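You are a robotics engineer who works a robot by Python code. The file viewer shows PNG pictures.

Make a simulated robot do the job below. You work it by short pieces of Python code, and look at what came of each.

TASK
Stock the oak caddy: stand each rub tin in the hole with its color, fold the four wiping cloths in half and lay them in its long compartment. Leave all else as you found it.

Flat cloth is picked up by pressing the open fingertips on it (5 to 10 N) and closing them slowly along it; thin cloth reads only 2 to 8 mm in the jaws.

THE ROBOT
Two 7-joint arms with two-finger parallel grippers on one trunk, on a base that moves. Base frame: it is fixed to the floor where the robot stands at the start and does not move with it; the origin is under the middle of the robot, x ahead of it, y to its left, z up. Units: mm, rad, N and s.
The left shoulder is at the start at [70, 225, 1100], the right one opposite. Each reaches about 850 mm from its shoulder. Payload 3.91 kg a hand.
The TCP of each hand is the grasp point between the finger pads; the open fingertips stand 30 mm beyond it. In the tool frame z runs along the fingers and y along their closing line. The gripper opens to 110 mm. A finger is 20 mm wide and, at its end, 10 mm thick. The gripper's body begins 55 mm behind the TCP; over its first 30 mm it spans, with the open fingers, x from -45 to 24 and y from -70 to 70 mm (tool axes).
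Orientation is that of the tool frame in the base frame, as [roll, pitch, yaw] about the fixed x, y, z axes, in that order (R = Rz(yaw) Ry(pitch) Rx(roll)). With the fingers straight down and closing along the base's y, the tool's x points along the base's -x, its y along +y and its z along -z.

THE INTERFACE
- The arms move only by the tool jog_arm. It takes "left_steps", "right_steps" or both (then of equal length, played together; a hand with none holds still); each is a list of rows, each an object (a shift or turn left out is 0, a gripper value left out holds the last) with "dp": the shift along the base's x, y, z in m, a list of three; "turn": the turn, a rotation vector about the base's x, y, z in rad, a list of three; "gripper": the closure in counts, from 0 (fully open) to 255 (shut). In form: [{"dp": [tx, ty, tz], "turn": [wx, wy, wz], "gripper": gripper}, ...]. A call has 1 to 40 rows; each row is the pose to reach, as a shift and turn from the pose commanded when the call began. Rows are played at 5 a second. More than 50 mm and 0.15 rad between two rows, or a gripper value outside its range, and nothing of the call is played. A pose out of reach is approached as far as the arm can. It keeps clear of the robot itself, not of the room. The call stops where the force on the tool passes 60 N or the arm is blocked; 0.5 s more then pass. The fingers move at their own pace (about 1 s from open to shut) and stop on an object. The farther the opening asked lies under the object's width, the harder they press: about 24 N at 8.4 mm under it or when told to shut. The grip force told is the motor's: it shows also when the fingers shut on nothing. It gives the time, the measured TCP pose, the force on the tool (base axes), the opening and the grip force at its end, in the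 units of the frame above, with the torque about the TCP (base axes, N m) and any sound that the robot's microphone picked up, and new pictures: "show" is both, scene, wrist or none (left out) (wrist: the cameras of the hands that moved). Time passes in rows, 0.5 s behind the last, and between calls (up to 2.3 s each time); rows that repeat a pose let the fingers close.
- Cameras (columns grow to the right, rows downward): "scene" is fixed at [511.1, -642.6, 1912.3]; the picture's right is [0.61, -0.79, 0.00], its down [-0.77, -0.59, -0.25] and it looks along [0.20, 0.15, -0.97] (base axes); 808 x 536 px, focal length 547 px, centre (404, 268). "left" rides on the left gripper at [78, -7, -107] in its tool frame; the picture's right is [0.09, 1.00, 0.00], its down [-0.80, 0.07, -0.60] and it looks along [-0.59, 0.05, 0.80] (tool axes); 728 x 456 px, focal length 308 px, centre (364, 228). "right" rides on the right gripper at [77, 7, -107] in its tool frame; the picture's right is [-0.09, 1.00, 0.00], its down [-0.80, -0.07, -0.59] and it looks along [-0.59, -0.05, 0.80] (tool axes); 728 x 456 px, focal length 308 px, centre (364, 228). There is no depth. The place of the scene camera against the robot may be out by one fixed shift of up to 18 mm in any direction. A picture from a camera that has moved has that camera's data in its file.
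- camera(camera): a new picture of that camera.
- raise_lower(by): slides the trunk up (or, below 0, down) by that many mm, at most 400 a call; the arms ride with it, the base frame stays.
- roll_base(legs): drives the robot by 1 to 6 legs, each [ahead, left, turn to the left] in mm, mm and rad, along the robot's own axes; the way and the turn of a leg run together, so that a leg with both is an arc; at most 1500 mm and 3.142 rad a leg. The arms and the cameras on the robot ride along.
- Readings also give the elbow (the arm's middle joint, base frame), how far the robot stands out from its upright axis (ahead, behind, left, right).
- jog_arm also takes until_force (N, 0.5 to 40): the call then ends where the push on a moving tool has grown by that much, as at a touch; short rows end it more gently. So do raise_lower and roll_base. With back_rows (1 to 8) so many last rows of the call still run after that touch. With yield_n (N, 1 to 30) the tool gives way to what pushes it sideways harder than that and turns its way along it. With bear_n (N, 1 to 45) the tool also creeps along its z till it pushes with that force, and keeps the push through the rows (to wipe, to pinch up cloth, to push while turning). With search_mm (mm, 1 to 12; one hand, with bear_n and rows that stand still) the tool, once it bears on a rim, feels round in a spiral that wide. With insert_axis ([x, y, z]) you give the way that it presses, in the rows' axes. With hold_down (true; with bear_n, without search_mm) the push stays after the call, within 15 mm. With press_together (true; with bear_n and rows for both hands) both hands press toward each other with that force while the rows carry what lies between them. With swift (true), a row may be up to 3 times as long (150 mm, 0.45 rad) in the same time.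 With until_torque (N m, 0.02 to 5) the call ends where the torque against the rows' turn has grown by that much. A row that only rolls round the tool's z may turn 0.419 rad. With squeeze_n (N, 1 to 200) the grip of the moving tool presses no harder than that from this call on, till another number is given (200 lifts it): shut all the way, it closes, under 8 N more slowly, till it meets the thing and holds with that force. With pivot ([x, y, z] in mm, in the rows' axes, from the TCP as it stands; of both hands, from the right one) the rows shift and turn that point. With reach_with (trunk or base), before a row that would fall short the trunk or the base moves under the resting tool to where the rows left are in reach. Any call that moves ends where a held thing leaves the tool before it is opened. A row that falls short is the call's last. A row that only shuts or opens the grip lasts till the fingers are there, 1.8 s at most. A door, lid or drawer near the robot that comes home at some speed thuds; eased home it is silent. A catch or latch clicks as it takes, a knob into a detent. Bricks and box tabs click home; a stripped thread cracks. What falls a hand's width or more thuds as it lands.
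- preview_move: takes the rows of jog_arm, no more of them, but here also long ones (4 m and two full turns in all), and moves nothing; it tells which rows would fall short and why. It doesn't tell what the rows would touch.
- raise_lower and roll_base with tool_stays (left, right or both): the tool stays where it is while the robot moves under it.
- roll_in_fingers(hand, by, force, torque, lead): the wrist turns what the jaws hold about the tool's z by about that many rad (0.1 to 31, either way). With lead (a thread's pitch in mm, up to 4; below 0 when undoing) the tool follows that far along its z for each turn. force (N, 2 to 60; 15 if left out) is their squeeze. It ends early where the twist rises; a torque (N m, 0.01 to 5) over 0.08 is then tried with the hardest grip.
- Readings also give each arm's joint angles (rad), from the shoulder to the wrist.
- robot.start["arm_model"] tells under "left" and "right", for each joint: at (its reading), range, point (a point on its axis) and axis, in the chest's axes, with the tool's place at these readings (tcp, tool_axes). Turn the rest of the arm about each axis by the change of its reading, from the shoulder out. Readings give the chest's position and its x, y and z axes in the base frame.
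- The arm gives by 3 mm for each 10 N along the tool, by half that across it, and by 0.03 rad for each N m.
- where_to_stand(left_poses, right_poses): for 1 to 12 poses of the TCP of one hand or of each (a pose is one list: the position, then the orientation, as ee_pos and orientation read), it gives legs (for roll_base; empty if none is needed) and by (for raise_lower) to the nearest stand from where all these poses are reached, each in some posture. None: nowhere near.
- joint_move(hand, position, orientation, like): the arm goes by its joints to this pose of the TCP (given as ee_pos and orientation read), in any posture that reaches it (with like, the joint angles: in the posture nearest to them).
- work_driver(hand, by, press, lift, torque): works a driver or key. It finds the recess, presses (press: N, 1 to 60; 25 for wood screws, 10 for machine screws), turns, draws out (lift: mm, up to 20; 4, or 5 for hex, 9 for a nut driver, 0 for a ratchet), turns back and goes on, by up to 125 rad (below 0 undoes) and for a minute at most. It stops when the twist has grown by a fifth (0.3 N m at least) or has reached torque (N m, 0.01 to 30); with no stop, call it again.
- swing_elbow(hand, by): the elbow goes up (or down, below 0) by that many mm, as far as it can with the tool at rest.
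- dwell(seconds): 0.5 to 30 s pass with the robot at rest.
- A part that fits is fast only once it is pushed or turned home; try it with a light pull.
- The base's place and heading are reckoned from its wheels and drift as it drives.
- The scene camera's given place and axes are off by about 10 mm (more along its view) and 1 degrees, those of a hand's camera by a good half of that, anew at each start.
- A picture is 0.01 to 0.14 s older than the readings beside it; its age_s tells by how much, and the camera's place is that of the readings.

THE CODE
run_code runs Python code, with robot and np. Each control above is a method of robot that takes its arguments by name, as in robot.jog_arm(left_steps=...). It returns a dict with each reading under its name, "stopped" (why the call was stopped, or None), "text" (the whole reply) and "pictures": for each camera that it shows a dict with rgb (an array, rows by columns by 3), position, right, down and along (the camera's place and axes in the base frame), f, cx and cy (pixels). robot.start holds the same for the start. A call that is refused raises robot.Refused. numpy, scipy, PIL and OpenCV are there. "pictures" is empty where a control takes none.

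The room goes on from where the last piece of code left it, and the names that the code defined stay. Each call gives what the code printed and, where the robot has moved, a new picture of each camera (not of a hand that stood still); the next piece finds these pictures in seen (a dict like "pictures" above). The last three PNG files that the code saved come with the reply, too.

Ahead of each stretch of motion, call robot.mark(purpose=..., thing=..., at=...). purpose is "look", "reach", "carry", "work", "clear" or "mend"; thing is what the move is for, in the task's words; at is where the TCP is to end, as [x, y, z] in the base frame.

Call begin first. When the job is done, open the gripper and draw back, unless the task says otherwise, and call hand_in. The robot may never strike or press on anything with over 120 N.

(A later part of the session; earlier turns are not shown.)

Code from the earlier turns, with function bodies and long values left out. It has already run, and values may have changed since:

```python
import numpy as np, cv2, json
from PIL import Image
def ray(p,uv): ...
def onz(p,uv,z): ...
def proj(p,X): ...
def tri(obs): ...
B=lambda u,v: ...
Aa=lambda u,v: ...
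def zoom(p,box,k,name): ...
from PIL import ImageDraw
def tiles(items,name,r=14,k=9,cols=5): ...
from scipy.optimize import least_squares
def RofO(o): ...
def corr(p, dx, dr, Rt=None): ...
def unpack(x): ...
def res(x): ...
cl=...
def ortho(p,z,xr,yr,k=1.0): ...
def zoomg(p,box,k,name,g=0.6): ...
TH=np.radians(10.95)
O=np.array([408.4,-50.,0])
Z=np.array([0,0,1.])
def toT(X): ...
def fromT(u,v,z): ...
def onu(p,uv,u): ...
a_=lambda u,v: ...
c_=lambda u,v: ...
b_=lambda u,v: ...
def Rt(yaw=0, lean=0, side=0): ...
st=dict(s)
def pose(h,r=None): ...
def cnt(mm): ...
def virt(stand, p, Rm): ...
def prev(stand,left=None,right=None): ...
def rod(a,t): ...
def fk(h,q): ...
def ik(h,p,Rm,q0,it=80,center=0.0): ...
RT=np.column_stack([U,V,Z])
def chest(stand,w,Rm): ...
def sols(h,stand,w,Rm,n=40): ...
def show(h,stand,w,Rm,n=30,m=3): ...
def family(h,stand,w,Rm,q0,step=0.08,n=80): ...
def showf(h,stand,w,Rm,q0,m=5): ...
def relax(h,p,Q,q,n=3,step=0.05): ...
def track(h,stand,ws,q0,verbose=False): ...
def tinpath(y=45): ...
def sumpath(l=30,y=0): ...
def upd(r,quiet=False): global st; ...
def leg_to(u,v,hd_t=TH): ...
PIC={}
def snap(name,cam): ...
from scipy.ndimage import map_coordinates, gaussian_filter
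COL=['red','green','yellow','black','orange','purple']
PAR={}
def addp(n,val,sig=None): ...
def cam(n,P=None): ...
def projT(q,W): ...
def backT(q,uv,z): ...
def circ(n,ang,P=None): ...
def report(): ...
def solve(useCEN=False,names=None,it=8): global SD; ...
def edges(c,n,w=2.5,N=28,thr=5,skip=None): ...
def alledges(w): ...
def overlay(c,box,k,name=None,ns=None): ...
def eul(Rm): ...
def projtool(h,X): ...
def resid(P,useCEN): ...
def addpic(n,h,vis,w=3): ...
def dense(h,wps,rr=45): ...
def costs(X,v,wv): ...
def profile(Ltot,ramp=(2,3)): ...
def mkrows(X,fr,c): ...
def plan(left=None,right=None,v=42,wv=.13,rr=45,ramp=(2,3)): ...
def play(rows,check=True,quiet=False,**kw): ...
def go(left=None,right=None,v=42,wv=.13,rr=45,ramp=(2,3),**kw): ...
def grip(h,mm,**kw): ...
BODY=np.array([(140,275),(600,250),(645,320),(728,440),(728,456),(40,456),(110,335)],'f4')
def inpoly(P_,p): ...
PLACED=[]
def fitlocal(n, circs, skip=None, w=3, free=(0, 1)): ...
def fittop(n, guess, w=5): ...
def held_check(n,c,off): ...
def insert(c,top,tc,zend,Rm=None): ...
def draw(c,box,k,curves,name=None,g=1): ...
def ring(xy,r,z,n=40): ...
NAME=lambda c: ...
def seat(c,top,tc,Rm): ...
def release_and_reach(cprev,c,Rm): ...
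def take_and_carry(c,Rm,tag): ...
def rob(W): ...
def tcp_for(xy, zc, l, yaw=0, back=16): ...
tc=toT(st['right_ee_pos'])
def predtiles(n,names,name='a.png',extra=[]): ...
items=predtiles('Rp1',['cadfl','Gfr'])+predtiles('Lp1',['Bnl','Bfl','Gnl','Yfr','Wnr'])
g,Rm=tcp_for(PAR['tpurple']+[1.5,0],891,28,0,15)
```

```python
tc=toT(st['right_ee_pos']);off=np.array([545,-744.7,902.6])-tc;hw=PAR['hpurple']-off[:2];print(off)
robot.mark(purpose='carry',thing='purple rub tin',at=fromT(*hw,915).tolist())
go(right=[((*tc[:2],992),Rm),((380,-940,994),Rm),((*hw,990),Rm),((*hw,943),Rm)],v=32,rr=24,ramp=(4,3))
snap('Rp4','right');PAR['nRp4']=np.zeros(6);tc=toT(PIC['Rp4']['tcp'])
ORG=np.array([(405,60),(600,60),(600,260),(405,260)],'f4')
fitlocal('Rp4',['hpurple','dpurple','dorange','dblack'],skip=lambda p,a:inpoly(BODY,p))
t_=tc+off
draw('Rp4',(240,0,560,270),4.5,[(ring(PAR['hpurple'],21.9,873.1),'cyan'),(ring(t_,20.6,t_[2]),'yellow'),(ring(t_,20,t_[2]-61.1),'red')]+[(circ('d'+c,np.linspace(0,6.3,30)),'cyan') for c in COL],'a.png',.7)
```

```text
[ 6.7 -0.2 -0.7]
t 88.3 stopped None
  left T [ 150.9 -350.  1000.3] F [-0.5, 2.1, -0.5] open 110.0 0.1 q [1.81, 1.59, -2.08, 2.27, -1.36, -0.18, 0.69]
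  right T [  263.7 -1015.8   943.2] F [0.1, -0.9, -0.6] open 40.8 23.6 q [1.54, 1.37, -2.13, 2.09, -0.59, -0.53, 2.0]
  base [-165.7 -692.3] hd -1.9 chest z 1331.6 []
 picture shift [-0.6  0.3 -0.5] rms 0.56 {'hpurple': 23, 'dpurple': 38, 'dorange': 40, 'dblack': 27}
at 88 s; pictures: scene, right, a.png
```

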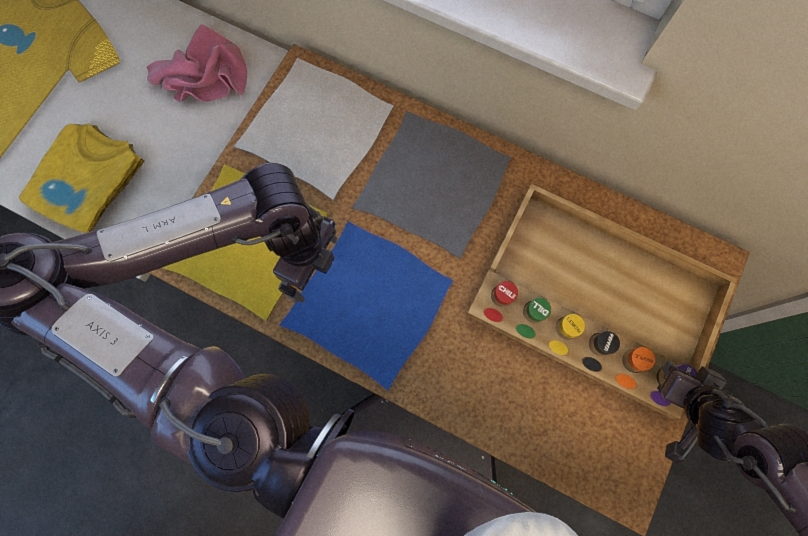

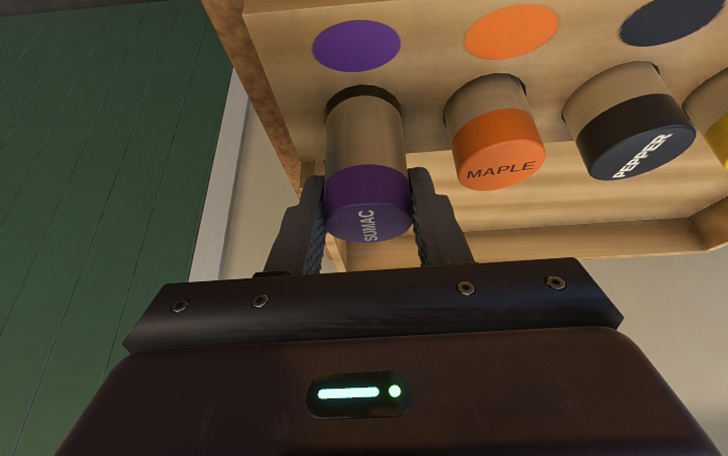

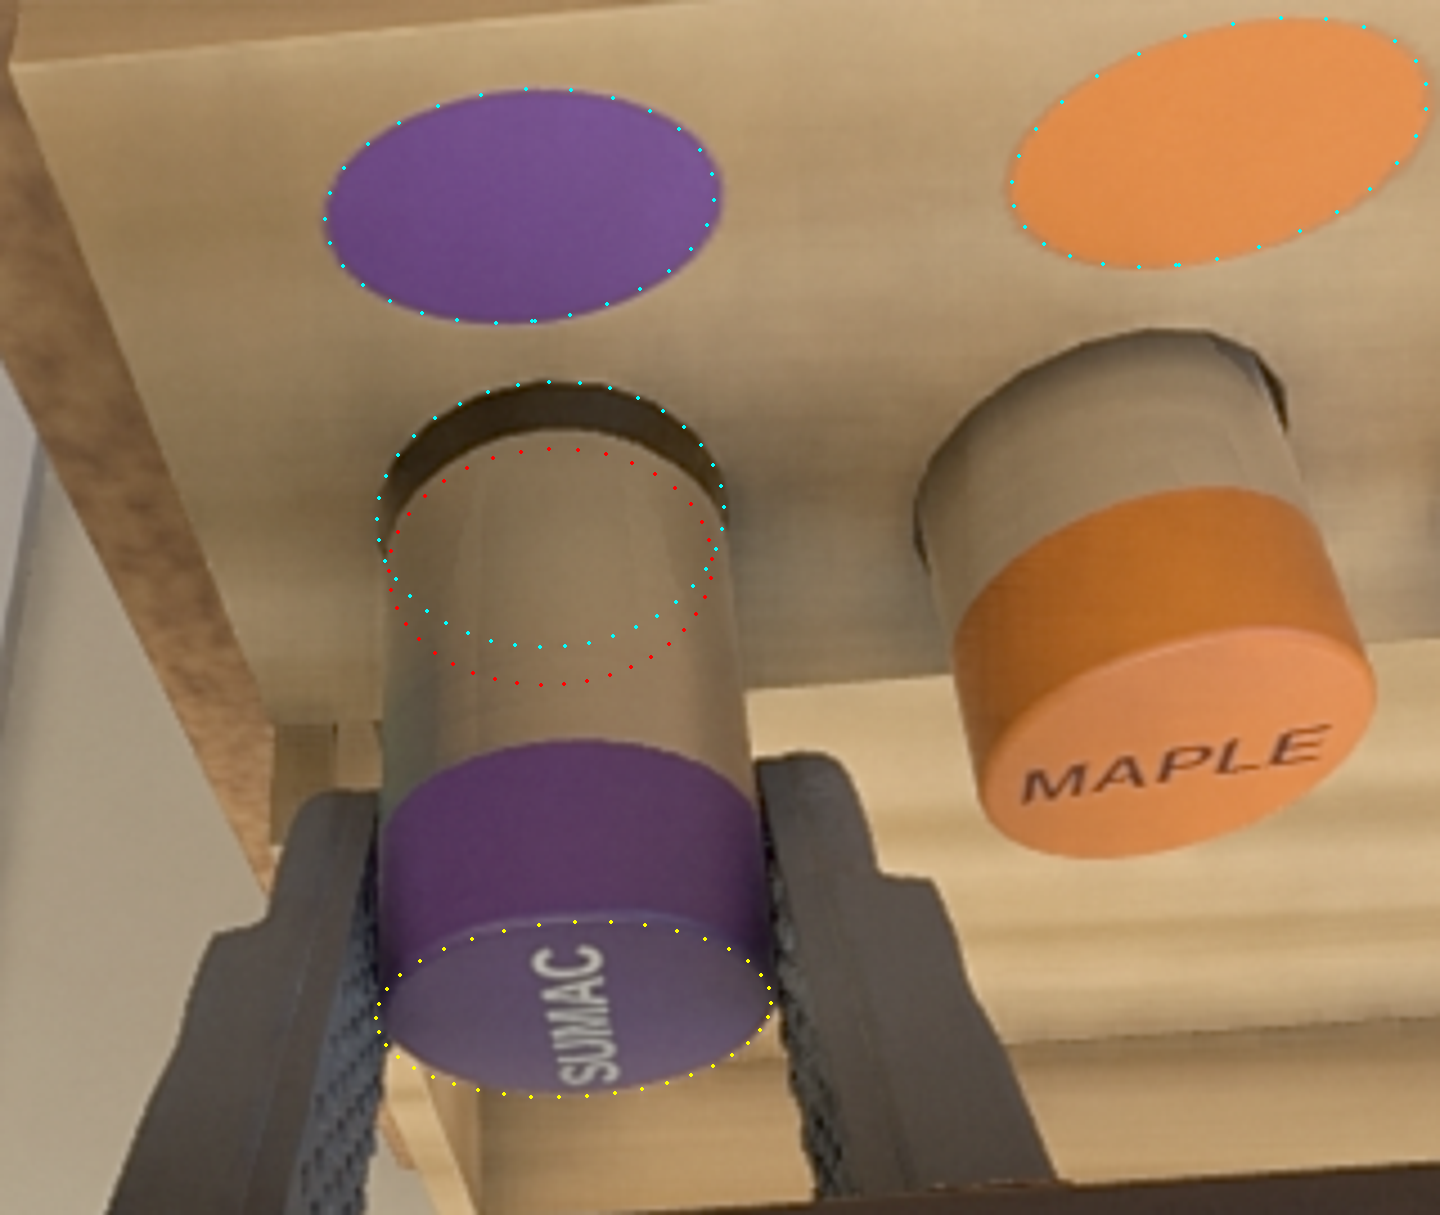

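```python
def cyl_pts(x,geo,part,ang):
    # x: bottom centre (3), tilt (2); geo: r, H, lid height
    r,H,hl=geo;ax=np.array([x[3],x[4],1.]);ax/=np.linalg.norm(ax);e1=np.cross([0,1,0],ax);e1/=np.linalg.norm(e1);e2=np.cross(ax,e1)
    h={'b':0,'l':H-hl,'t':H}[part];return x[:3]+ax*h+r*(np.cos(ang)[:,None]*e1+np.sin(ang)[:,None]*e2)
def edge_pts(n,fn,ang,w):
    q=cam(n);img=gaussian_filter(PIC[n]['rgb'].astype(float),(.6,.6,0));p=projT(q,fn(ang));t=projT(q,fn(ang+.01))-p;nr=np.stack([t[:,1],-t[:,0]],1);nr/=np.linalg.norm(nr,axis=1)[:,None]
    ss=np.arange(-w-.5,w+.51,.1);out=[]
    for i in range(len(ang)):
        xy=p[i]+ss[:,None]*nr[i];v=np.stack([map_coordinates(img[...,k],[xy[:,1],xy[:,0]],order=3,prefilter=False) for k in range(3)],1)
        g_=np.linalg.norm(v[10:]-v[:-10],axis=1);j=int(np.argmax(g_))
        if g_[j]>3 and 0<j<len(g_)-1: out.append((ang[i],xy[j+5],nr[i]))
    return [np.array(a) for a in zip(*out)]
def fitcyl(n,x0,geo0,sx,sg,camang,w0=6):
    z=np.r_[x0,geo0];z0=z.copy();sig=np.r_[sx,sg];arcs={'b':camang+np.linspace(-1.1,1.1,24),'l':camang+np.linspace(-1.2,1.2,24),'t':camang+np.pi+np.linspace(-1.2,1.2,24)}
    for w in(w0,3,2):
        E={k:edge_pts(n,lambda a:cyl_pts(z[:5],z[5:],k,a),a,w) for k,a in arcs.items()};q=cam(n)
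        f=least_squares(lambda z:np.concatenate([((projT(q,cyl_pts(z[:5],z[5:],k,a))-p)*nr).sum(1)/.4 for k,(a,p,nr) in E.items()]+[(z-z0)/sig]),z,loss='soft_l1',x_scale='jac');z=f.x
    sd=np.sqrt(np.diag(np.linalg.inv(f.jac.T@f.jac)));print(n,np.round(z,2).tolist(),'sd',np.round(sd,2).tolist(),'rms %.2f'%(np.sqrt(np.mean(f.fun**2))*.4));return z
for n,zb in(('R6',884.4),('Rkb',884),('Rob',884.8),('Rg5',883.8),('Rrb',884)):
    t2=toT(PIC[n]['tcp']);z=fitcyl(n,np.r_[t2[:2],zb,0,0],[20.6,61.1,20],[2,2,.7,.003,.003],[1,2,4],np.radians(240),4)
```

```text
R6 [275.9, -811.93, 884.43, 0.0, -0.0, 21.09, 60.25, 18.81] sd [0.22, 0.31, 0.69, 0.0, 0.0, 0.18, 0.53, 0.48] rms 0.30
Rkb [273.5, -880.78, 884.02, 0.0, -0.0, 20.98, 60.05, 18.92] sd [0.22, 0.31, 0.69, 0.0, 0.0, 0.16, 0.5, 0.46] rms 0.25
Rob [272.06, -947.67, 884.77, -0.0, -0.0, 21.05, 59.82, 18.35] sd [0.22, 0.31, 0.69, 0.0, 0.0, 0.18, 0.53, 0.5] rms 0.24
Rg5 [275.15, -745.37, 883.8, 0.01, -0.0, 21.01, 60.56, 18.72] sd [0.22, 0.32, 0.68, 0.0, 0.01, 0.17, 0.54, 0.52] rms 0.22
Rrb [278.01, -676.75, 884.0, 0.0, -0.0, 21.01, 60.85, 18.7] sd [0.22, 0.31, 0.68, 0.0, 0.0, 0.17, 0.49, 0.43] rms 0.32
at 88 s; pictures: none, as the robot has not moved
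```

```python
PAR['dot']=np.array([20.,12.]);PAR['rh']=np.array([22.1])
fitlocal('Rp4',['hpurple','dpurple','dorange','dblack'],skip=lambda p,a:inpoly(BODY,p))
zp=fitcyl('Rp4',np.r_[t_[:2]-[1,0],t_[2]-61,0,0],[21,60.3,18.7],[3,2,1.5,.03,.01],[.03,.3,.3],np.pi,6)
print('hole',PAR['hpurple'],'tcp',tc)
a=np.linspace(0,6.28,40)
draw('Rp4',(290,60,440,260),6,[(ring(PAR['hpurple'],22.1,873.1),'cyan')]+[(cyl_pts(zp[:5],zp[5:],k,a),'yellow') for k in 'blt'],'a.png',.7)
```

```text
picture shift [-1.   0.1 -0. ] rms 0.52 {'hpurple': 22, 'dpurple': 40, 'dorange': 40, 'dblack': 24}
Rp4 [269.01, -1015.39, 882.1, -0.02, -0.01, 21.0, 60.7, 18.08] sd [0.53, 0.11, 0.68, 0.01, 0.0, 0.03, 0.43, 0.63] rms 0.38
hole [  270.5 -1015.7] tcp [  263.7 -1015.8   943.2]
at 88 s; pictures: a.png
```

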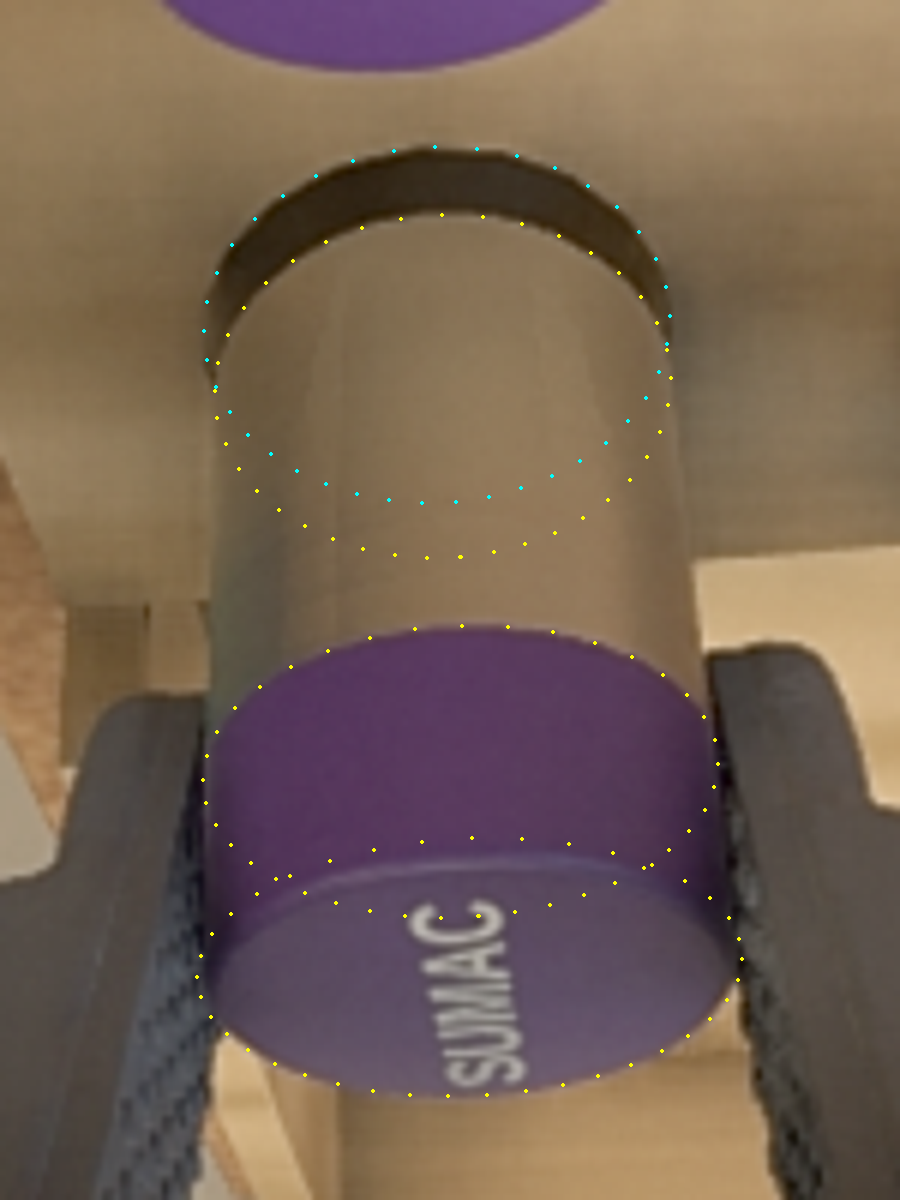

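```python
top=np.array([269.1,-1015.4,942.4])
seat('purple',top,tc,Rm)
```

```text
t 90.4 stopped stopped in row 7 (right hand): the force on the tool changed by as much as was asked; the commanded pose now lies on the row's line, as far along as the tool got
  left T [ 151.  -350.  1000.2] F [0.2, 1.8, -1.1] open 110.0 0.1 q [1.81, 1.59, -2.08, 2.27, -1.36, -0.18, 0.69]
  right T [  265.6 -1016.1   915.1] F [0.4, -0.1, -1.2] open 41.2 24.2 q [1.46, 1.32, -2.15, 2.03, -0.47, -0.54, 1.96]
  base [-165.7 -692.3] hd -1.9 chest z 1331.5 []
lid top now at 914.3
at 90 s; pictures: scene, right
```

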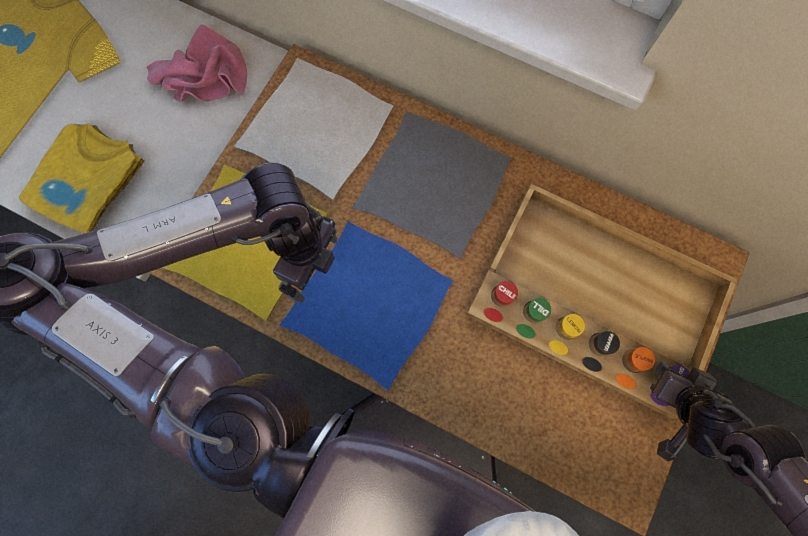

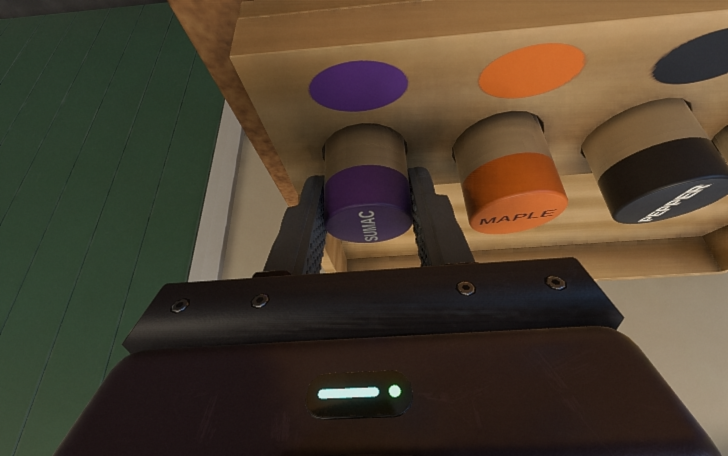

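```python
def orthoT(n,z,ur,vr,k=2,grid=50,g=1):
    us=np.arange(ur[1],ur[0],-1/k);vs=np.arange(vr[1],vr[0],-1/k);UU,VV=np.meshgrid(us,vs,indexing='ij')
    W=np.stack([UU,VV,np.full_like(UU,z)],-1);q=cam(n);uv=projT(q,W);uv[((O+W@RT.T-q['position'])@q['along'])<=0]=-10
    a=cv2.remap((255*(PIC[n]['rgb']/255.)**g).astype('uint8'),uv[...,0].astype('f4'),uv[...,1].astype('f4'),cv2.INTER_CUBIC);im=Image.fromarray(a);d=ImageDraw.Draw(im)
    if grid:
        for x in range(int(np.ceil(ur[0]/grid)*grid),int(ur[1]),grid): d.line([0,(ur[1]-x)*k,12,(ur[1]-x)*k],fill='white');d.text((14,(ur[1]-x)*k-5),str(x))
        for y in range(int(np.ceil(vr[0]/grid)*grid),int(vr[1]),grid): d.line([(vr[1]-y)*k,0,(vr[1]-y)*k,12],fill='white');d.text(((vr[1]-y)*k-10,14),str(y))
    return im
def outline(n,cs,z=844.3):
    # cs: nl,nr,fr,fl corners; gives the offsets of the near and far edges along the cloth
    q=cam(n);img=gaussian_filter(PIC[n]['rgb'].astype(float),(.7,.7,0));out=[]
    for a,b in((cs[0],cs[1]),(cs[3],cs[2])):
        e=[]
        for t in np.linspace(.04,.96,13):
            p=a+(b-a)*t;ss=np.arange(-14,14.1,.25);xy=projT(q,np.c_[p[0]+ss,ss*0+p[1],ss*0+z]);v=np.stack([map_coordinates(img[...,k],[xy[:,1],xy[:,0]],order=1) for k in range(3)],1)
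            v=v/v.sum(1,keepdims=True);g_=np.linalg.norm(v[12:]-v[:-12],axis=1);j=np.argmax(g_);e.append((p[0]+ss[j+6],p[1]))
        out.append(np.array(e))
    return out
CL={}
for k,v in cl.items():
    cs=backT(cam('S0'),np.array([B(*u) for u in v]),844.3)[:,:2];ne,fe=outline('S0',cs);mid=(ne+fe)/2;co=np.polyfit(mid[:,1],mid[:,0],1);CL[k]=dict(cs=cs,co=co,mid=mid)
    print(k,cs.ravel());print('  mid',mid[:,0],'fit ang %.1f'%np.degrees(np.arctan(co[0])),'len',(fe-ne)[:,0].mean().round(1),'ends',(cs[0]+cs[3])/2,(cs[1]+cs[2])/2)
print('floor corner',toT(tri([(cam('Rp3'),(611,41)),(cam('Rp1'),(501,34)),(cam('S0'),Aa(412,190))])[0]))
print('floor line',backT(cam('Rp3'),np.array([(611,41),(300,67),(5,90)]),852.5))
print('wall inner top',backT(cam('Rp3'),np.array([(659,119),(5,167)]),894.4))
print('block rear',backT(cam('S0'),np.array([Aa(260,492),Aa(1050,872)]),873.1))
```

```text
Y [  35.3  -32.6   35.2 -281.9  285.9 -282.4  285.5  -34.6]
  mid [160.7 162.9 164.8 164.6 166.  166.7 165.9 166.2 166.2 163.8 161.8 160.2 159.9] fit ang 0.5 len 254.4 ends [160.4 -33.6] [ 160.5 -282.1]
B [  39.  -308.8   20.2 -557.4  270.4 -576.8  289.9 -329.1]
  mid [162.5 163.6 164.  163.5 163.5 162.4 160.8 159.3 157.3 154.  151.5 148.7 146.7] fit ang 4.3 len 248.0 ends [ 164.5 -318.9] [ 145.3 -567.1]
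W [ 330.6  -31.1  316.8 -279.3  570.5 -293.4  582.5  -46.4]
  mid [457.2 457.8 457.9 458.6 457.8 457.6 457.4 455.6 453.8 451.2 448.7 446.6 444.6] fit ang 3.3 len 253.0 ends [456.6 -38.8] [ 443.7 -286.3]
G [ 318.4 -322.9  318.4 -570.5  570.1 -574.6  570.3 -326.3]
  mid [445.3 447.1 449.  449.6 451.3 451.1 451.2 450.9 450.  448.5 447.5 445.6 444.9] fit ang 0.4 len 250.6 ends [ 444.4 -324.6] [ 444.2 -572.5]
floor corner [ 495.6 -649.3  860.2]
floor line [[ 499.6 -644.1  852.5]
 [ 497.2 -766.7  852.5]
 [ 494.  -892.6  852.5]]
wall inner top [[ 498.1 -645.2  894.4]
 [ 494.  -871.5  894.4]]
block rear [[  313.1  -644.6   873.1]
 [  308.1 -1050.4   873.1]]
at 90 s; pictures: none, as the robot has not moved
```

```python
def pair(c,z,ang=0,lean=0,d=180,op=None):
    a=np.radians(ang);e=np.array([-np.sin(a),np.cos(a)]);c=np.array(c,float);Q=rod(Z,a)
    return ((*(c+e*d/2),z),Q@Rt(-90,lean),op),((*(c-e*d/2),z),Q@Rt(90,lean),op)
def centre(k):
    cs=CL[k]['cs'];vc=cs[:,1].mean();return np.array([np.polyval(CL[k]['co'],vc),vc]),-np.degrees(np.arctan(CL[k]['co'][0]))
cB,aB=centre('B');print(cB,aB)
seq=[pair(cB,900,aB),pair(cB,873,aB),pair(cB,1050,aB),pair((400,-690),1055,0),pair((465,-690),1000,0,10),pair((360,-690),895,0,12)]
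Lw=[w[0][:2] for w in seq];Rw=[w[1][:2] for w in seq]
tc=toT(st['right_ee_pos'])
Rw=[((tc[0]-20,tc[1],985),Rm),((200,-700,985),Rt(70))]+Rw;Lw=[Lw[0]]*2+Lw
r=prev(None,Lw,Rw)
x,y,hd=st['robot x, y, heading']
for h,W_ in(('left',Lw),('right',Rw)):
    track(h,(-166,-692,1331),[(toT(pose(h)[0]),pose(h)[1])]+W_,st[h+'_joint angles'],True)
```

```text
[ 158.3 -443. ] -4.3441595369936525
left hand would fall short: row 6, 7, 8 (row 6: joint 1, 2 at its end (1 is at the shoulder); short by 95.0 mm and 0.017 rad; another posture of the arm reaches the last pose; with reach_with the robot looks for a place from which the rows are in reach)
right hand would fall short: row 3 (row 3: the arm would meet the robot's body; short by 9.0 mm and 0.017 rad; another posture of the arm reaches the last pose; with reach_with the robot looks for a place from which the rows are in reach)
   [ 151.  -350.  1000.2] e0 m0.11 [1.67, 1.51, -1.94, 2.24, -1.36, -0.16, 0.71] [-62.0, -166.0, 1327.0]
   (np.float64(165.10577129732238), np.float64(-353.2556531519591), 900) e0 m0.21 [1.18, 1.35, -1.76, 2.01, -1.08, -0.31, 0.52] [-22.0, -176.0, 1295.0]
   (np.float64(165.10577129732238), np.float64(-353.2556531519591), 900) e0 m0.36 [1.08, 1.35, -1.65, 2.01, -1.1, -0.32, 0.51] [-26.0, -176.0, 1289.0]
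   (np.float64(165.10577129732238), np.float64(-353.2556531519591), 900) e0 m0.36 [1.05, 1.35, -1.61, 2.0, -1.11, -0.32, 0.5] [-27.0, -176.0, 1288.0]
   (np.float64(165.10577129732238), np.float64(-353.2556531519591), 873) e0 m0.41 [0.91, 1.31, -1.53, 1.94, -1.05, -0.36, 0.45] [-23.0, -180.0, 1272.0]
   (np.float64(165.10577129732238), np.float64(-353.2556531519591), 1050) e0 m0.03 [2.32, 1.44, -2.42, 2.26, -1.43, -0.0, 0.7] [-52.0, -169.0, 1354.0]
   (np.float64(400.0), np.float64(-600.0), 1055) e0 m0.11 [1.89, 0.2, -2.18, 1.28, -1.13, 0.45, 1.08] [186.0, -420.0, 1413.0]
   (np.float64(465.0), np.float64(-600.0), 1000) e0 m0.34 [1.65, 0.17, -2.04, 1.01, -1.11, 0.17, 0.91] [199.0, -433.0, 1346.0]
   (np.float64(360.0), np.float64(-600.0), 895) e0 m0.37 [1.38, 0.39, -1.89, 1.41, -1.04, -0.29, 1.0] [179.0, -369.0, 1271.0]
   [  265.6 -1016.1   915.1] e0 m0.50 [0.36, 1.36, -0.95, 2.02, -0.59, -0.59, 1.8] [-60.0, -1205.0, 1263.0]
   (np.float64(245.6339941925932), np.float64(-1016.0568050701149), 985) e0 m0.30 [0.43, 1.53, -0.87, 2.22, -0.77, -0.54, 2.0] [-76.0, -1214.0, 1313.0]
   (200, -700, 985) e0 m0.12 [1.67, 0.23, -1.96, 1.89, -1.19, -0.01, 1.98] [196.0, -966.0, 1355.0]
   (np.float64(151.4712637238175), np.float64(-532.7385219813492), 900) e0 m0.08 [1.32, -0.32, -1.92, 1.29, -1.25, -0.15, 1.7] [169.0, -802.0, 1256.0]
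   (np.float64(151.4712637238175), np.float64(-532.7385219813492), 873) e0 m0.09 [1.21, -0.31, -1.89, 1.2, -1.25, -0.25, 1.61] [160.0, -804.0, 1227.0]
   (np.float64(151.4712637238175), np.float64(-532.7385219813492), 1050) e0 m0.09 [1.84, -0.3, -1.84, 1.58, -1.22, 0.26, 1.96] [172.0, -807.0, 1403.0]
   (np.float64(400.0), np.float64(-780.0), 1055) e0 m0.16 [1.88, 0.21, -2.17, 1.28, -1.13, 0.44, 1.08] [186.0, -960.0, 1413.0]
   (np.float64(465.0), np.float64(-780.0), 1000) e0 m0.34 [1.65, 0.17, -2.04, 1.01, -1.11, 0.17, 0.9] [199.0, -947.0, 1346.0]
   (np.float64(360.0), np.float64(-780.0), 895) e0 m0.37 [1.37, 0.39, -1.89, 1.4, -1.04, -0.29, 1.0] [179.0, -1011.0, 1271.0]
at 90 s; pictures: scene
```

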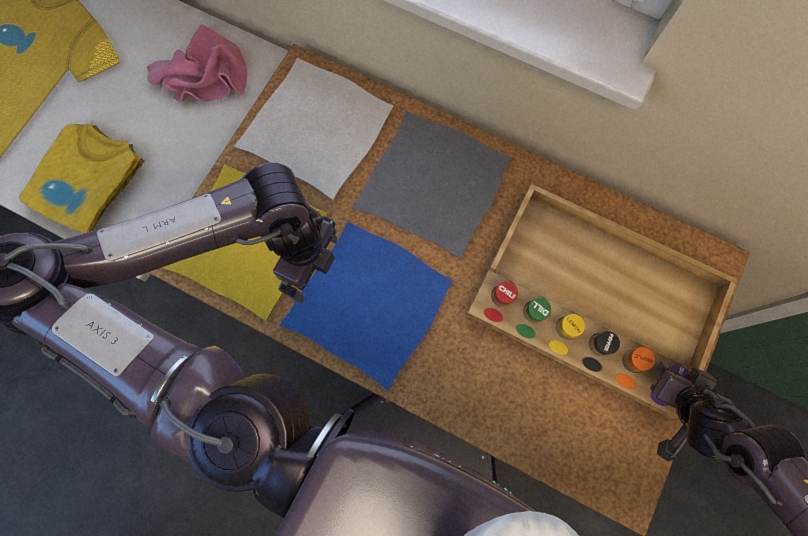

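```python
dv=-249 # a stand at v=-443, expressed as shifted hand poses
sh=lambda w:((w[0][0],w[0][1]+dv,w[0][2]),w[1])
seq=[pair(cB,915,aB),pair(cB,873,aB),pair(cB,1050,aB),pair((400,-443),1055,0),pair((465,-443),1000,0,10),pair((360,-443),895,0,12),pair((350,-443),990,0,0),pair((450,-443),873,0,0),pair((450,-443),1050,0,0)]
Lw=[seq[0][0][:2],seq[0][0][:2]]+[sh(w[0]) for w in seq];Rw=[((tc[0]-20,tc[1],985),Rm),((200,-850,985),Rt(70))]+[sh(w[1]) for w in seq]
r=prev(None,Lw,Rw)
```

```text
every row is in reach
at 90 s; pictures: scene
```

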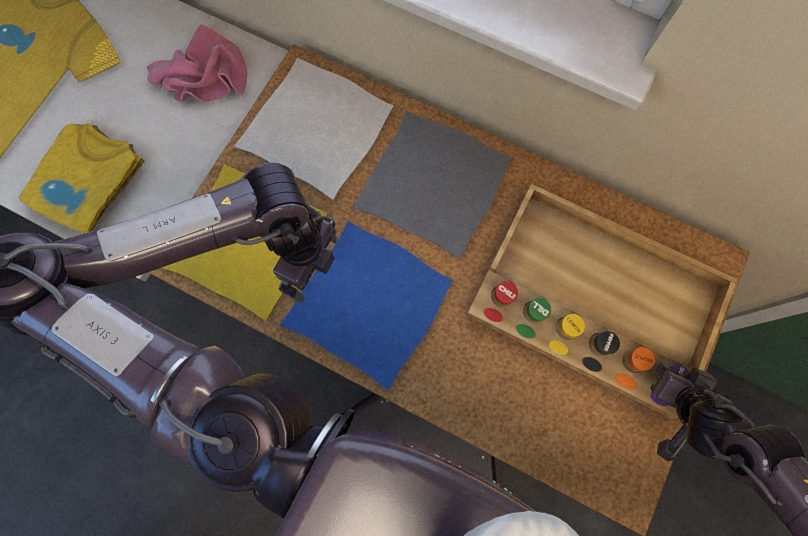

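```python
robot.mark(purpose='clear',thing='purple rub tin',at=fromT(tc[0]-25,tc[1],980).tolist())
grip('right',52,quiet=True);PLACED.append('purple')
W0=44
l_,r_=pair(cB,925,aB,op=W0)
robot.mark(purpose='reach',thing='blue wiping cloth',at=fromT(*r_[0][:2],873).tolist())
go(left=[l_],right=[((tc[0]-25,tc[1],980),Rm,52),((185,-930,985),Rt(35,14),50),((r_[0][0],r_[0][1]-249,935),r_[1],W0)],rr=40)
r=upd(robot.roll_base(legs=[leg_to(-166,-443,TH-np.radians(1.5))],tool_stays='left'))
GCUR=3;PAR['g3']=np.zeros(3);snap('Rb1','right');snap('Lb1','left');snap('S4','scene')
```

```text
t 95.9 stopped None
  left T [ 164.8 -352.1  924.6] F [0.2, -0.7, 1.0] open 44.0 0.1 q [1.63, 1.43, -2.18, 2.11, -1.08, -0.26, 0.56]
  right T [ 151.6 -781.3  934.9] F [-1.2, -0.9, -0.1] open 45.2 0.0 q [1.53, 0.47, -2.02, 2.09, -1.17, -0.26, 1.61]
  base [-165.7 -692.3] hd -1.9 chest z 1331.5 []
t 101.6 stopped None
  left T [ 165.2 -350.4  925.3] F [-1.3, -0.4, 0.9] open 44.0 0.0 q [1.46, 0.54, -1.98, 2.06, -1.19, -0.3, 1.43]
  right T [ 150.2 -528.1  935.1] F [-0.6, 0.6, -0.2] open 45.2 0.0 q [1.53, 0.47, -2.02, 2.09, -1.17, -0.26, 1.62]
  base [-165.1 -435.3] hd -1.6 chest z 1331.1 []
at 102 s; pictures: scene, right, left
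```

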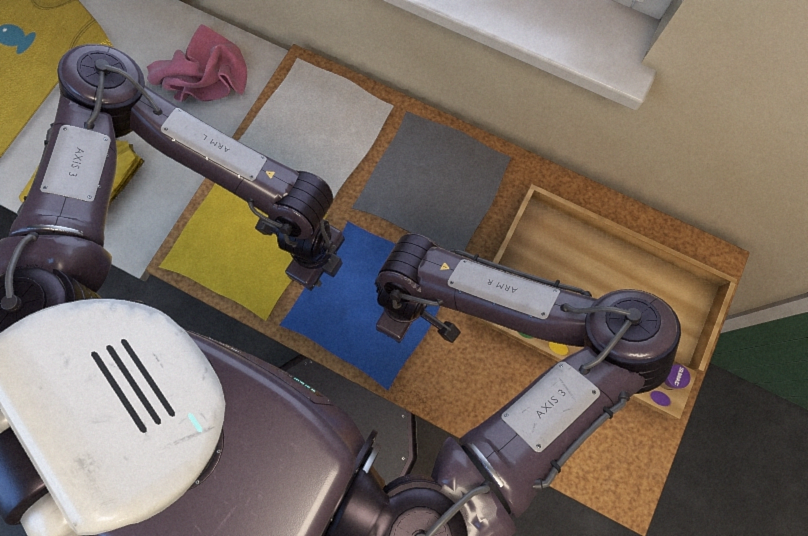

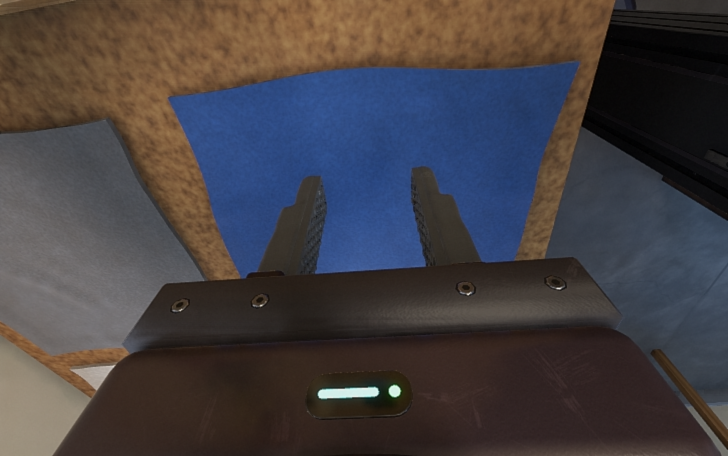

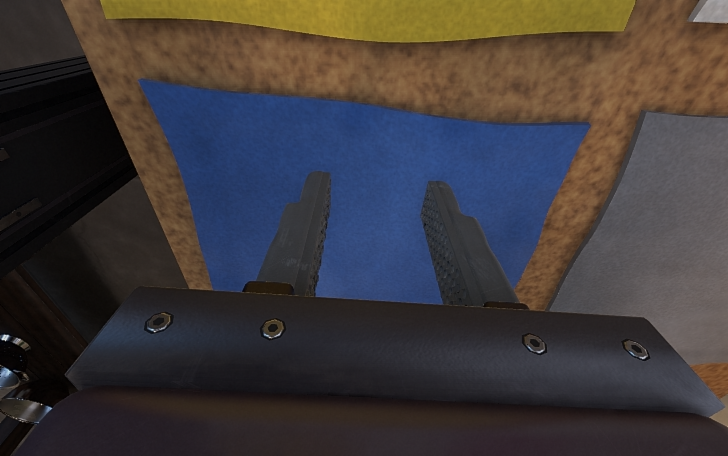

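```python
def fitdrift(ob,gname,sig=[15,15,.02]):
    def rs(x):
        P=dict(PAR);P[gname]=x;return np.concatenate([(projT(cam(n,P),W)-uv)/1.0 for n,W,uv in ob]+[x/sig])
    f=least_squares(rs,PAR[gname],x_scale=[1,1,.002]);PAR[gname]=f.x;print('drift',np.round(f.x,4).tolist(),'res',np.round(f.fun[:-3],1).tolist())
ob=[('Rb1','Bfr',(168.5,97)),('Rb1','Bnr',(578.5,61.5)),('Rb1','Gnr',(106,121)),('Lb1','Bnl',(138,78.5)),('Lb1','Bfl',(589.5,124)),('Lb1','Gnl',(645,112))]
for n,k,uv in ob: print(k,backT(cam(n),uv,844.3),PAR[k])
fitdrift([(n,PAR[k],uv) for n,k,uv in ob],'g3')
tiles([(PIC[n],uv,k) for n,k,uv in ob],'a.png',cols=6)
a=orthoT('Lb1',844.3,(0,320),(-445,-290),3);b=orthoT('Rb1',844.3,(0,320),(-600,-445),3)
o=Image.new('RGB',(a.width+b.width,a.height));o.paste(a,(0,0));o.paste(b,(a.width,0));o.save('b.png')
```

```text
Bfr [ 268.  -580.1  844.3] [ 271.5 -577.   844. ]
Bnr [  18.4 -558.8  844.3] [  19.7 -557.2  844.3]
Gnr [ 317.  -573.   844.3] [ 317.9 -571.4  844.5]
Bnl [  36.2 -309.9  844.3] [  37.6 -308.4  844.2]
Bfl [ 287.9 -332.7  844.3] [ 289.4 -328.7  844.8]
Gnl [ 316.3 -325.8  844.3] [ 317.9 -322.3  844.3]
drift [1.7308, 1.3013, 0.0043] res [-0.8, 0.6, 2.2, -0.8, 0.7, -2.4, 0.4, 0.6, 1.3, -1.7, 0.8, -1.0]
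at 102 s; pictures: a.png, b.png
```

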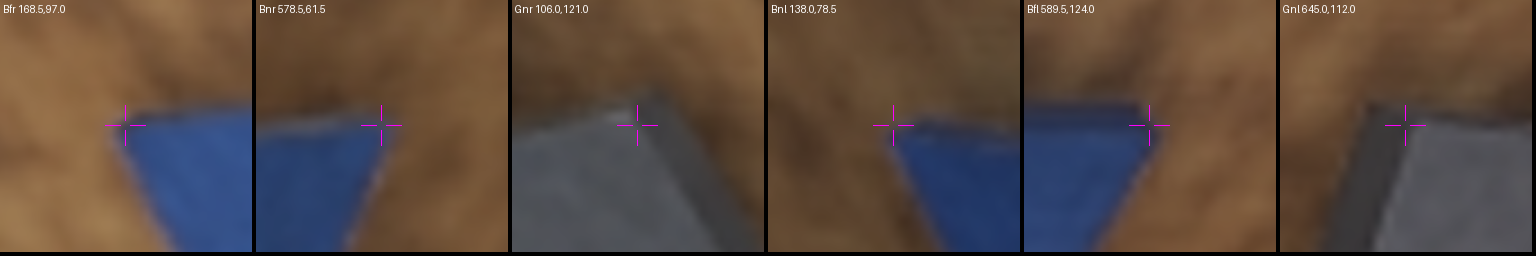

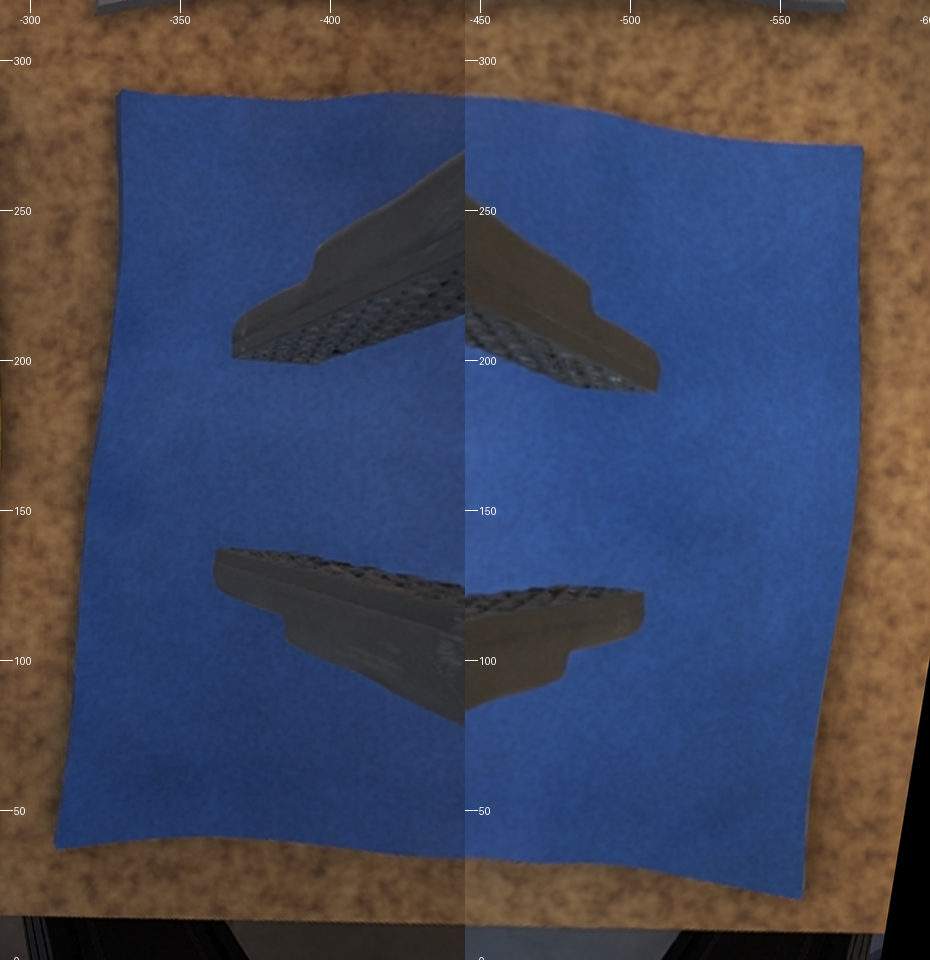

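```python
def drift():
    G=PAR.get('g%d'%GCUR,np.zeros(3));x,y,hd=st['robot x, y, heading'];return rod(Z,G[2]),np.array([x,y,0]),np.array([G[0],G[1],0])
def W2R(wp):
    Q,b,d=drift();w,Rm,op=(list(wp)+[None,None])[:3]
    return (tuple(toT(Q.T@(fromT(*w)-b-d)+b)),None if Rm is None else Q.T@Rm,op)
def tcpW(h):
    Q,b,d=drift();return toT(Q@(pose(h)[0]-b)+b+d)
def go2(seq,**kw): return go(left=[W2R(w[0]) for w in seq],right=[W2R(w[1]) for w in seq],**kw)
CN={'B':'blue','G':'grey','Y':'yellow','W':'white'}
def pinch(k,c,a,via=[]):
    robot.mark(purpose='reach',thing=CN[k]+' wiping cloth',at=fromT(*pair(c,874,a)[1][0]).tolist())
    go2(via+[pair(c,877,a,op=W0)],v=22)
    robot.mark(purpose='work',thing=CN[k]+' wiping cloth',at=fromT(*pair(c,874,a)[1][0]).tolist())
    rows=[{'gripper':cnt(W0)}]*4+[{'gripper':cnt(o)} for o in np.linspace(W0,0,7)[1:]]
    return play({'left_steps':rows,'right_steps':rows},check=False,bear_n=7)
cB=np.array([156.2,-443.2]);aB=-4.4
r=pinch('B',cB,aB);print(r['text'])
```

```text
t 103.9 stopped None
  left T [ 161.2 -356.5  877.2] F [-0.3, 1.3, 1.8] open 44.0 0.1 q [1.36, 0.49, -2.03, 1.95, -1.1, -0.38, 1.35]
  right T [ 147.  -534.9  876.9] F [-1.3, -0.2, 0.5] open 45.2 0.1 q [1.4, 0.46, -2.1, 1.97, -1.06, -0.36, 1.51]
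  base [-165.  -435.4] hd -1.6 chest z 1331.1 []
t 111.2 stopped None
  left T [ 161.9 -356.7  873.5] F [0.1, 1.5, 6.2] open 8.4 3.3 q [1.34, 0.49, -2.03, 1.93, -1.1, -0.38, 1.35]
  right T [ 147.5 -534.3  873.6] F [-1.7, 0.2, 6.8] open 8.8 3.3 q [1.4, 0.46, -2.1, 1.96, -1.05, -0.37, 1.49]
  base [-165.  -435.4] hd -1.6 chest z 1331.1 []
t: 111.2
left_ee_pos: [635.1, -369.5, 873.5]
left_orientation: [3.141, 0.002, 1.682]
left_contact_force: [0.1, 1.5, 6.2]
left_mean force: [-0.22, 1.71, 6.13]
left_wrist_torque: [-0.16, -0.05, -0.04]
left_opening: 8.4
left_gripper_force: 3.3
left_joint angles: [1.344, 0.49, -2.026, 1.932, -1.1, -0.38, 1.346]
left_elbow: [602.0, -111.0, 1261.0]
right_ee_pos: [654.7, -546.6, 873.6]
right_orientation: [-3.14, 0.003, -1.457]
right_contact_force: [-1.7, 0.2, 6.8]
right_mean force: [-1.35, 0.16, 6.31]
right_wrist_torque: [0.09, -0.41, 0.18]
right_opening: 8.8
right_gripper_force: 3.3
right_joint angles: [1.395, 0.459, -2.096, 1.96, -1.051, -0.372, 1.492]
right_elbow: [719.0, -794.0, 1273.0]
left joints allow a turn about the tool's z of: [4.538, -1.745]
right joints allow a turn about the tool's z of: [1.571, -4.712]
trunk travel left (down, up): [-826.0, 114.0]
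robot x, y, heading: [329.1, -508.8, 0.163]
stands out: [410.0, 260.0, 420.0, 420.0]
chest position: [332.2, -509.5, 1331.1]
chest axes: [[0.9872, 0.1596, -0.0031], [-0.1596, 0.9872, -0.0001], [0.0031, 0.0006, 1.0]]
at 111 s; pictures: scene, right, left
```

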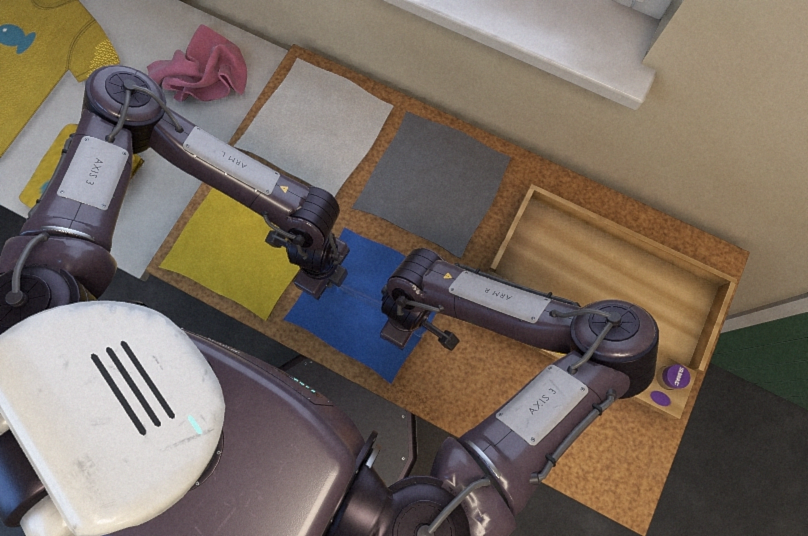

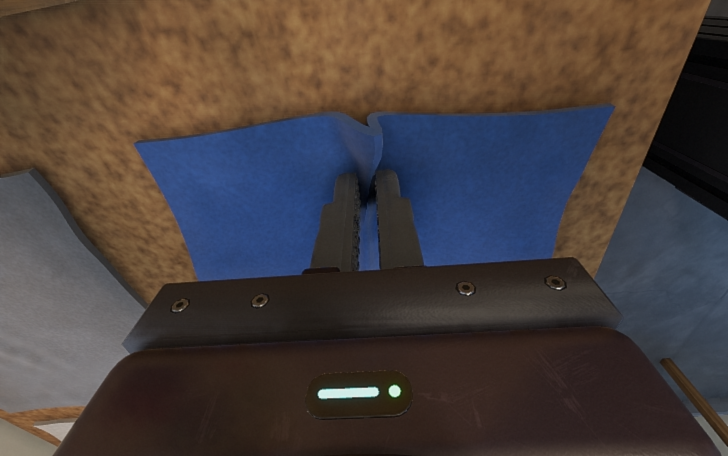

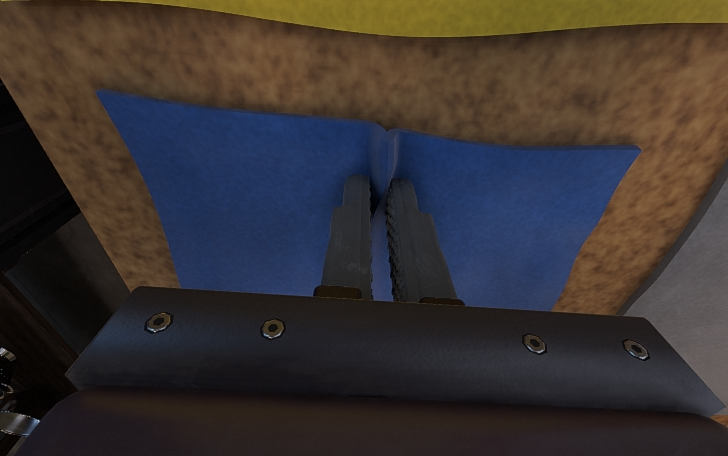

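```python
r=robot.camera(camera='right');print({k:r[k] for k in r if 'opening' in k or 'gripper' in k or k=='t' or 'force' in k})
snap('Rb2','right');snap('Lb2','left')
a=Image.fromarray(PIC['Lb2']['rgb']).crop((280,90,490,300)).resize((840,840),Image.LANCZOS);b=Image.fromarray(PIC['Rb2']['rgb']).crop((265,80,475,290)).resize((840,840),Image.LANCZOS)
o=Image.new('RGB',(1680,840));o.paste(a,(0,0));o.paste(b,(840,0));o.point(lambda x:255*(x/255)**.6).save('a.png')
```

```text
{}
at 111 s; pictures: a.png
```

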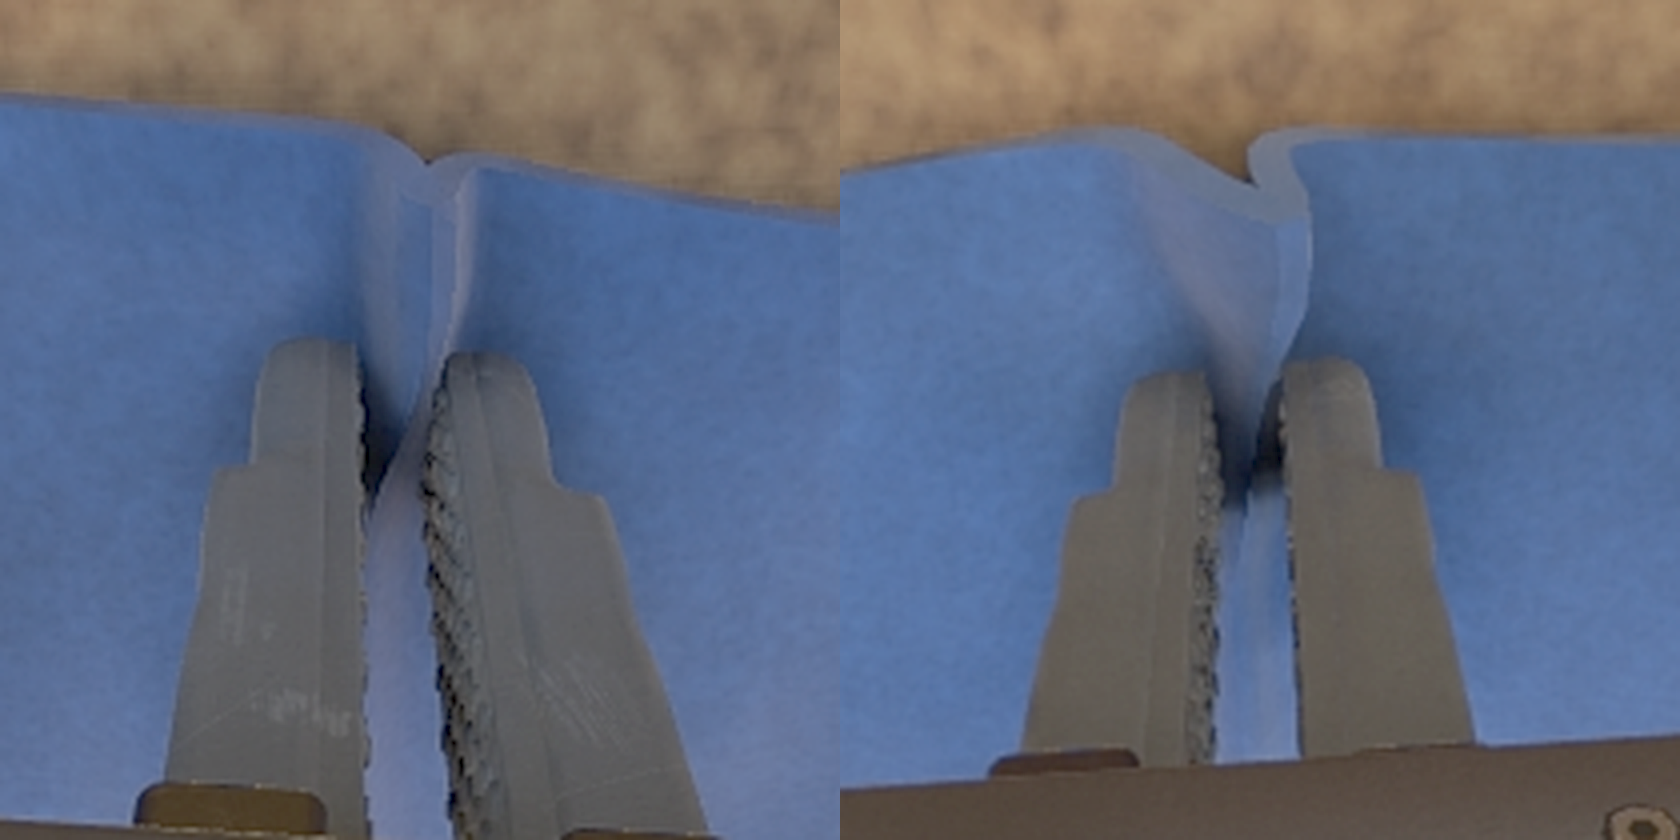

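```python
r=play({'left_steps':[{'gripper':255}],'right_steps':[{'gripper':255}]},check=False,squeeze_n=200)
```

```text
t 111.5 stopped None
  left T [ 161.9 -356.7  873.6] F [0.6, 1.9, 5.3] open 8.4 2.9 q [1.34, 0.49, -2.03, 1.93, -1.1, -0.38, 1.35]
  right T [ 147.5 -534.2  873.3] F [-0.8, -1.8, 11.3] open 8.8 3.7 q [1.39, 0.46, -2.1, 1.96, -1.05, -0.37, 1.49]
  base [-165.  -435.4] hd -1.6 chest z 1331.2 []
at 112 s; pictures: scene
```

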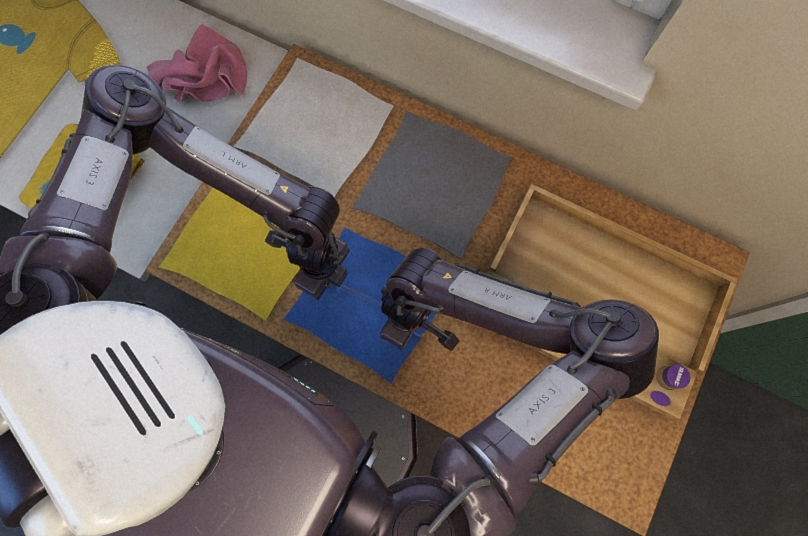

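```python
print(r['text'][-300:])
r=upd(robot.dwell(seconds=0.8))
```

```text
turn about the tool's z of: [1.571, -4.712]
trunk travel left (down, up): [-826.0, 114.0]
robot x, y, heading: [329.1, -508.8, 0.163]
stands out: [410.0, 260.0, 420.0, 420.0]
chest position: [332.1, -509.6, 1331.2]
chest axes: [[0.9872, 0.1596, -0.0031], [-0.1596, 0.9872, 0.0], [0.003, 0.0005, 1.0]]
t 112.3 stopped None
  left T [ 161.9 -356.7  873.6] F [0.4, 1.6, 5.8] open 8.4 3.4 q [1.34, 0.49, -2.03, 1.93, -1.1, -0.38, 1.35]
  right T [ 147.5 -534.2  873.4] F [-0.9, -1.2, 9.3] open 8.8 4.2 q [1.39, 0.46, -2.1, 1.96, -1.05, -0.37, 1.5]
  base [-165.  -435.4] hd -1.6 chest z 1331.1 []
at 112 s; pictures: scene
```

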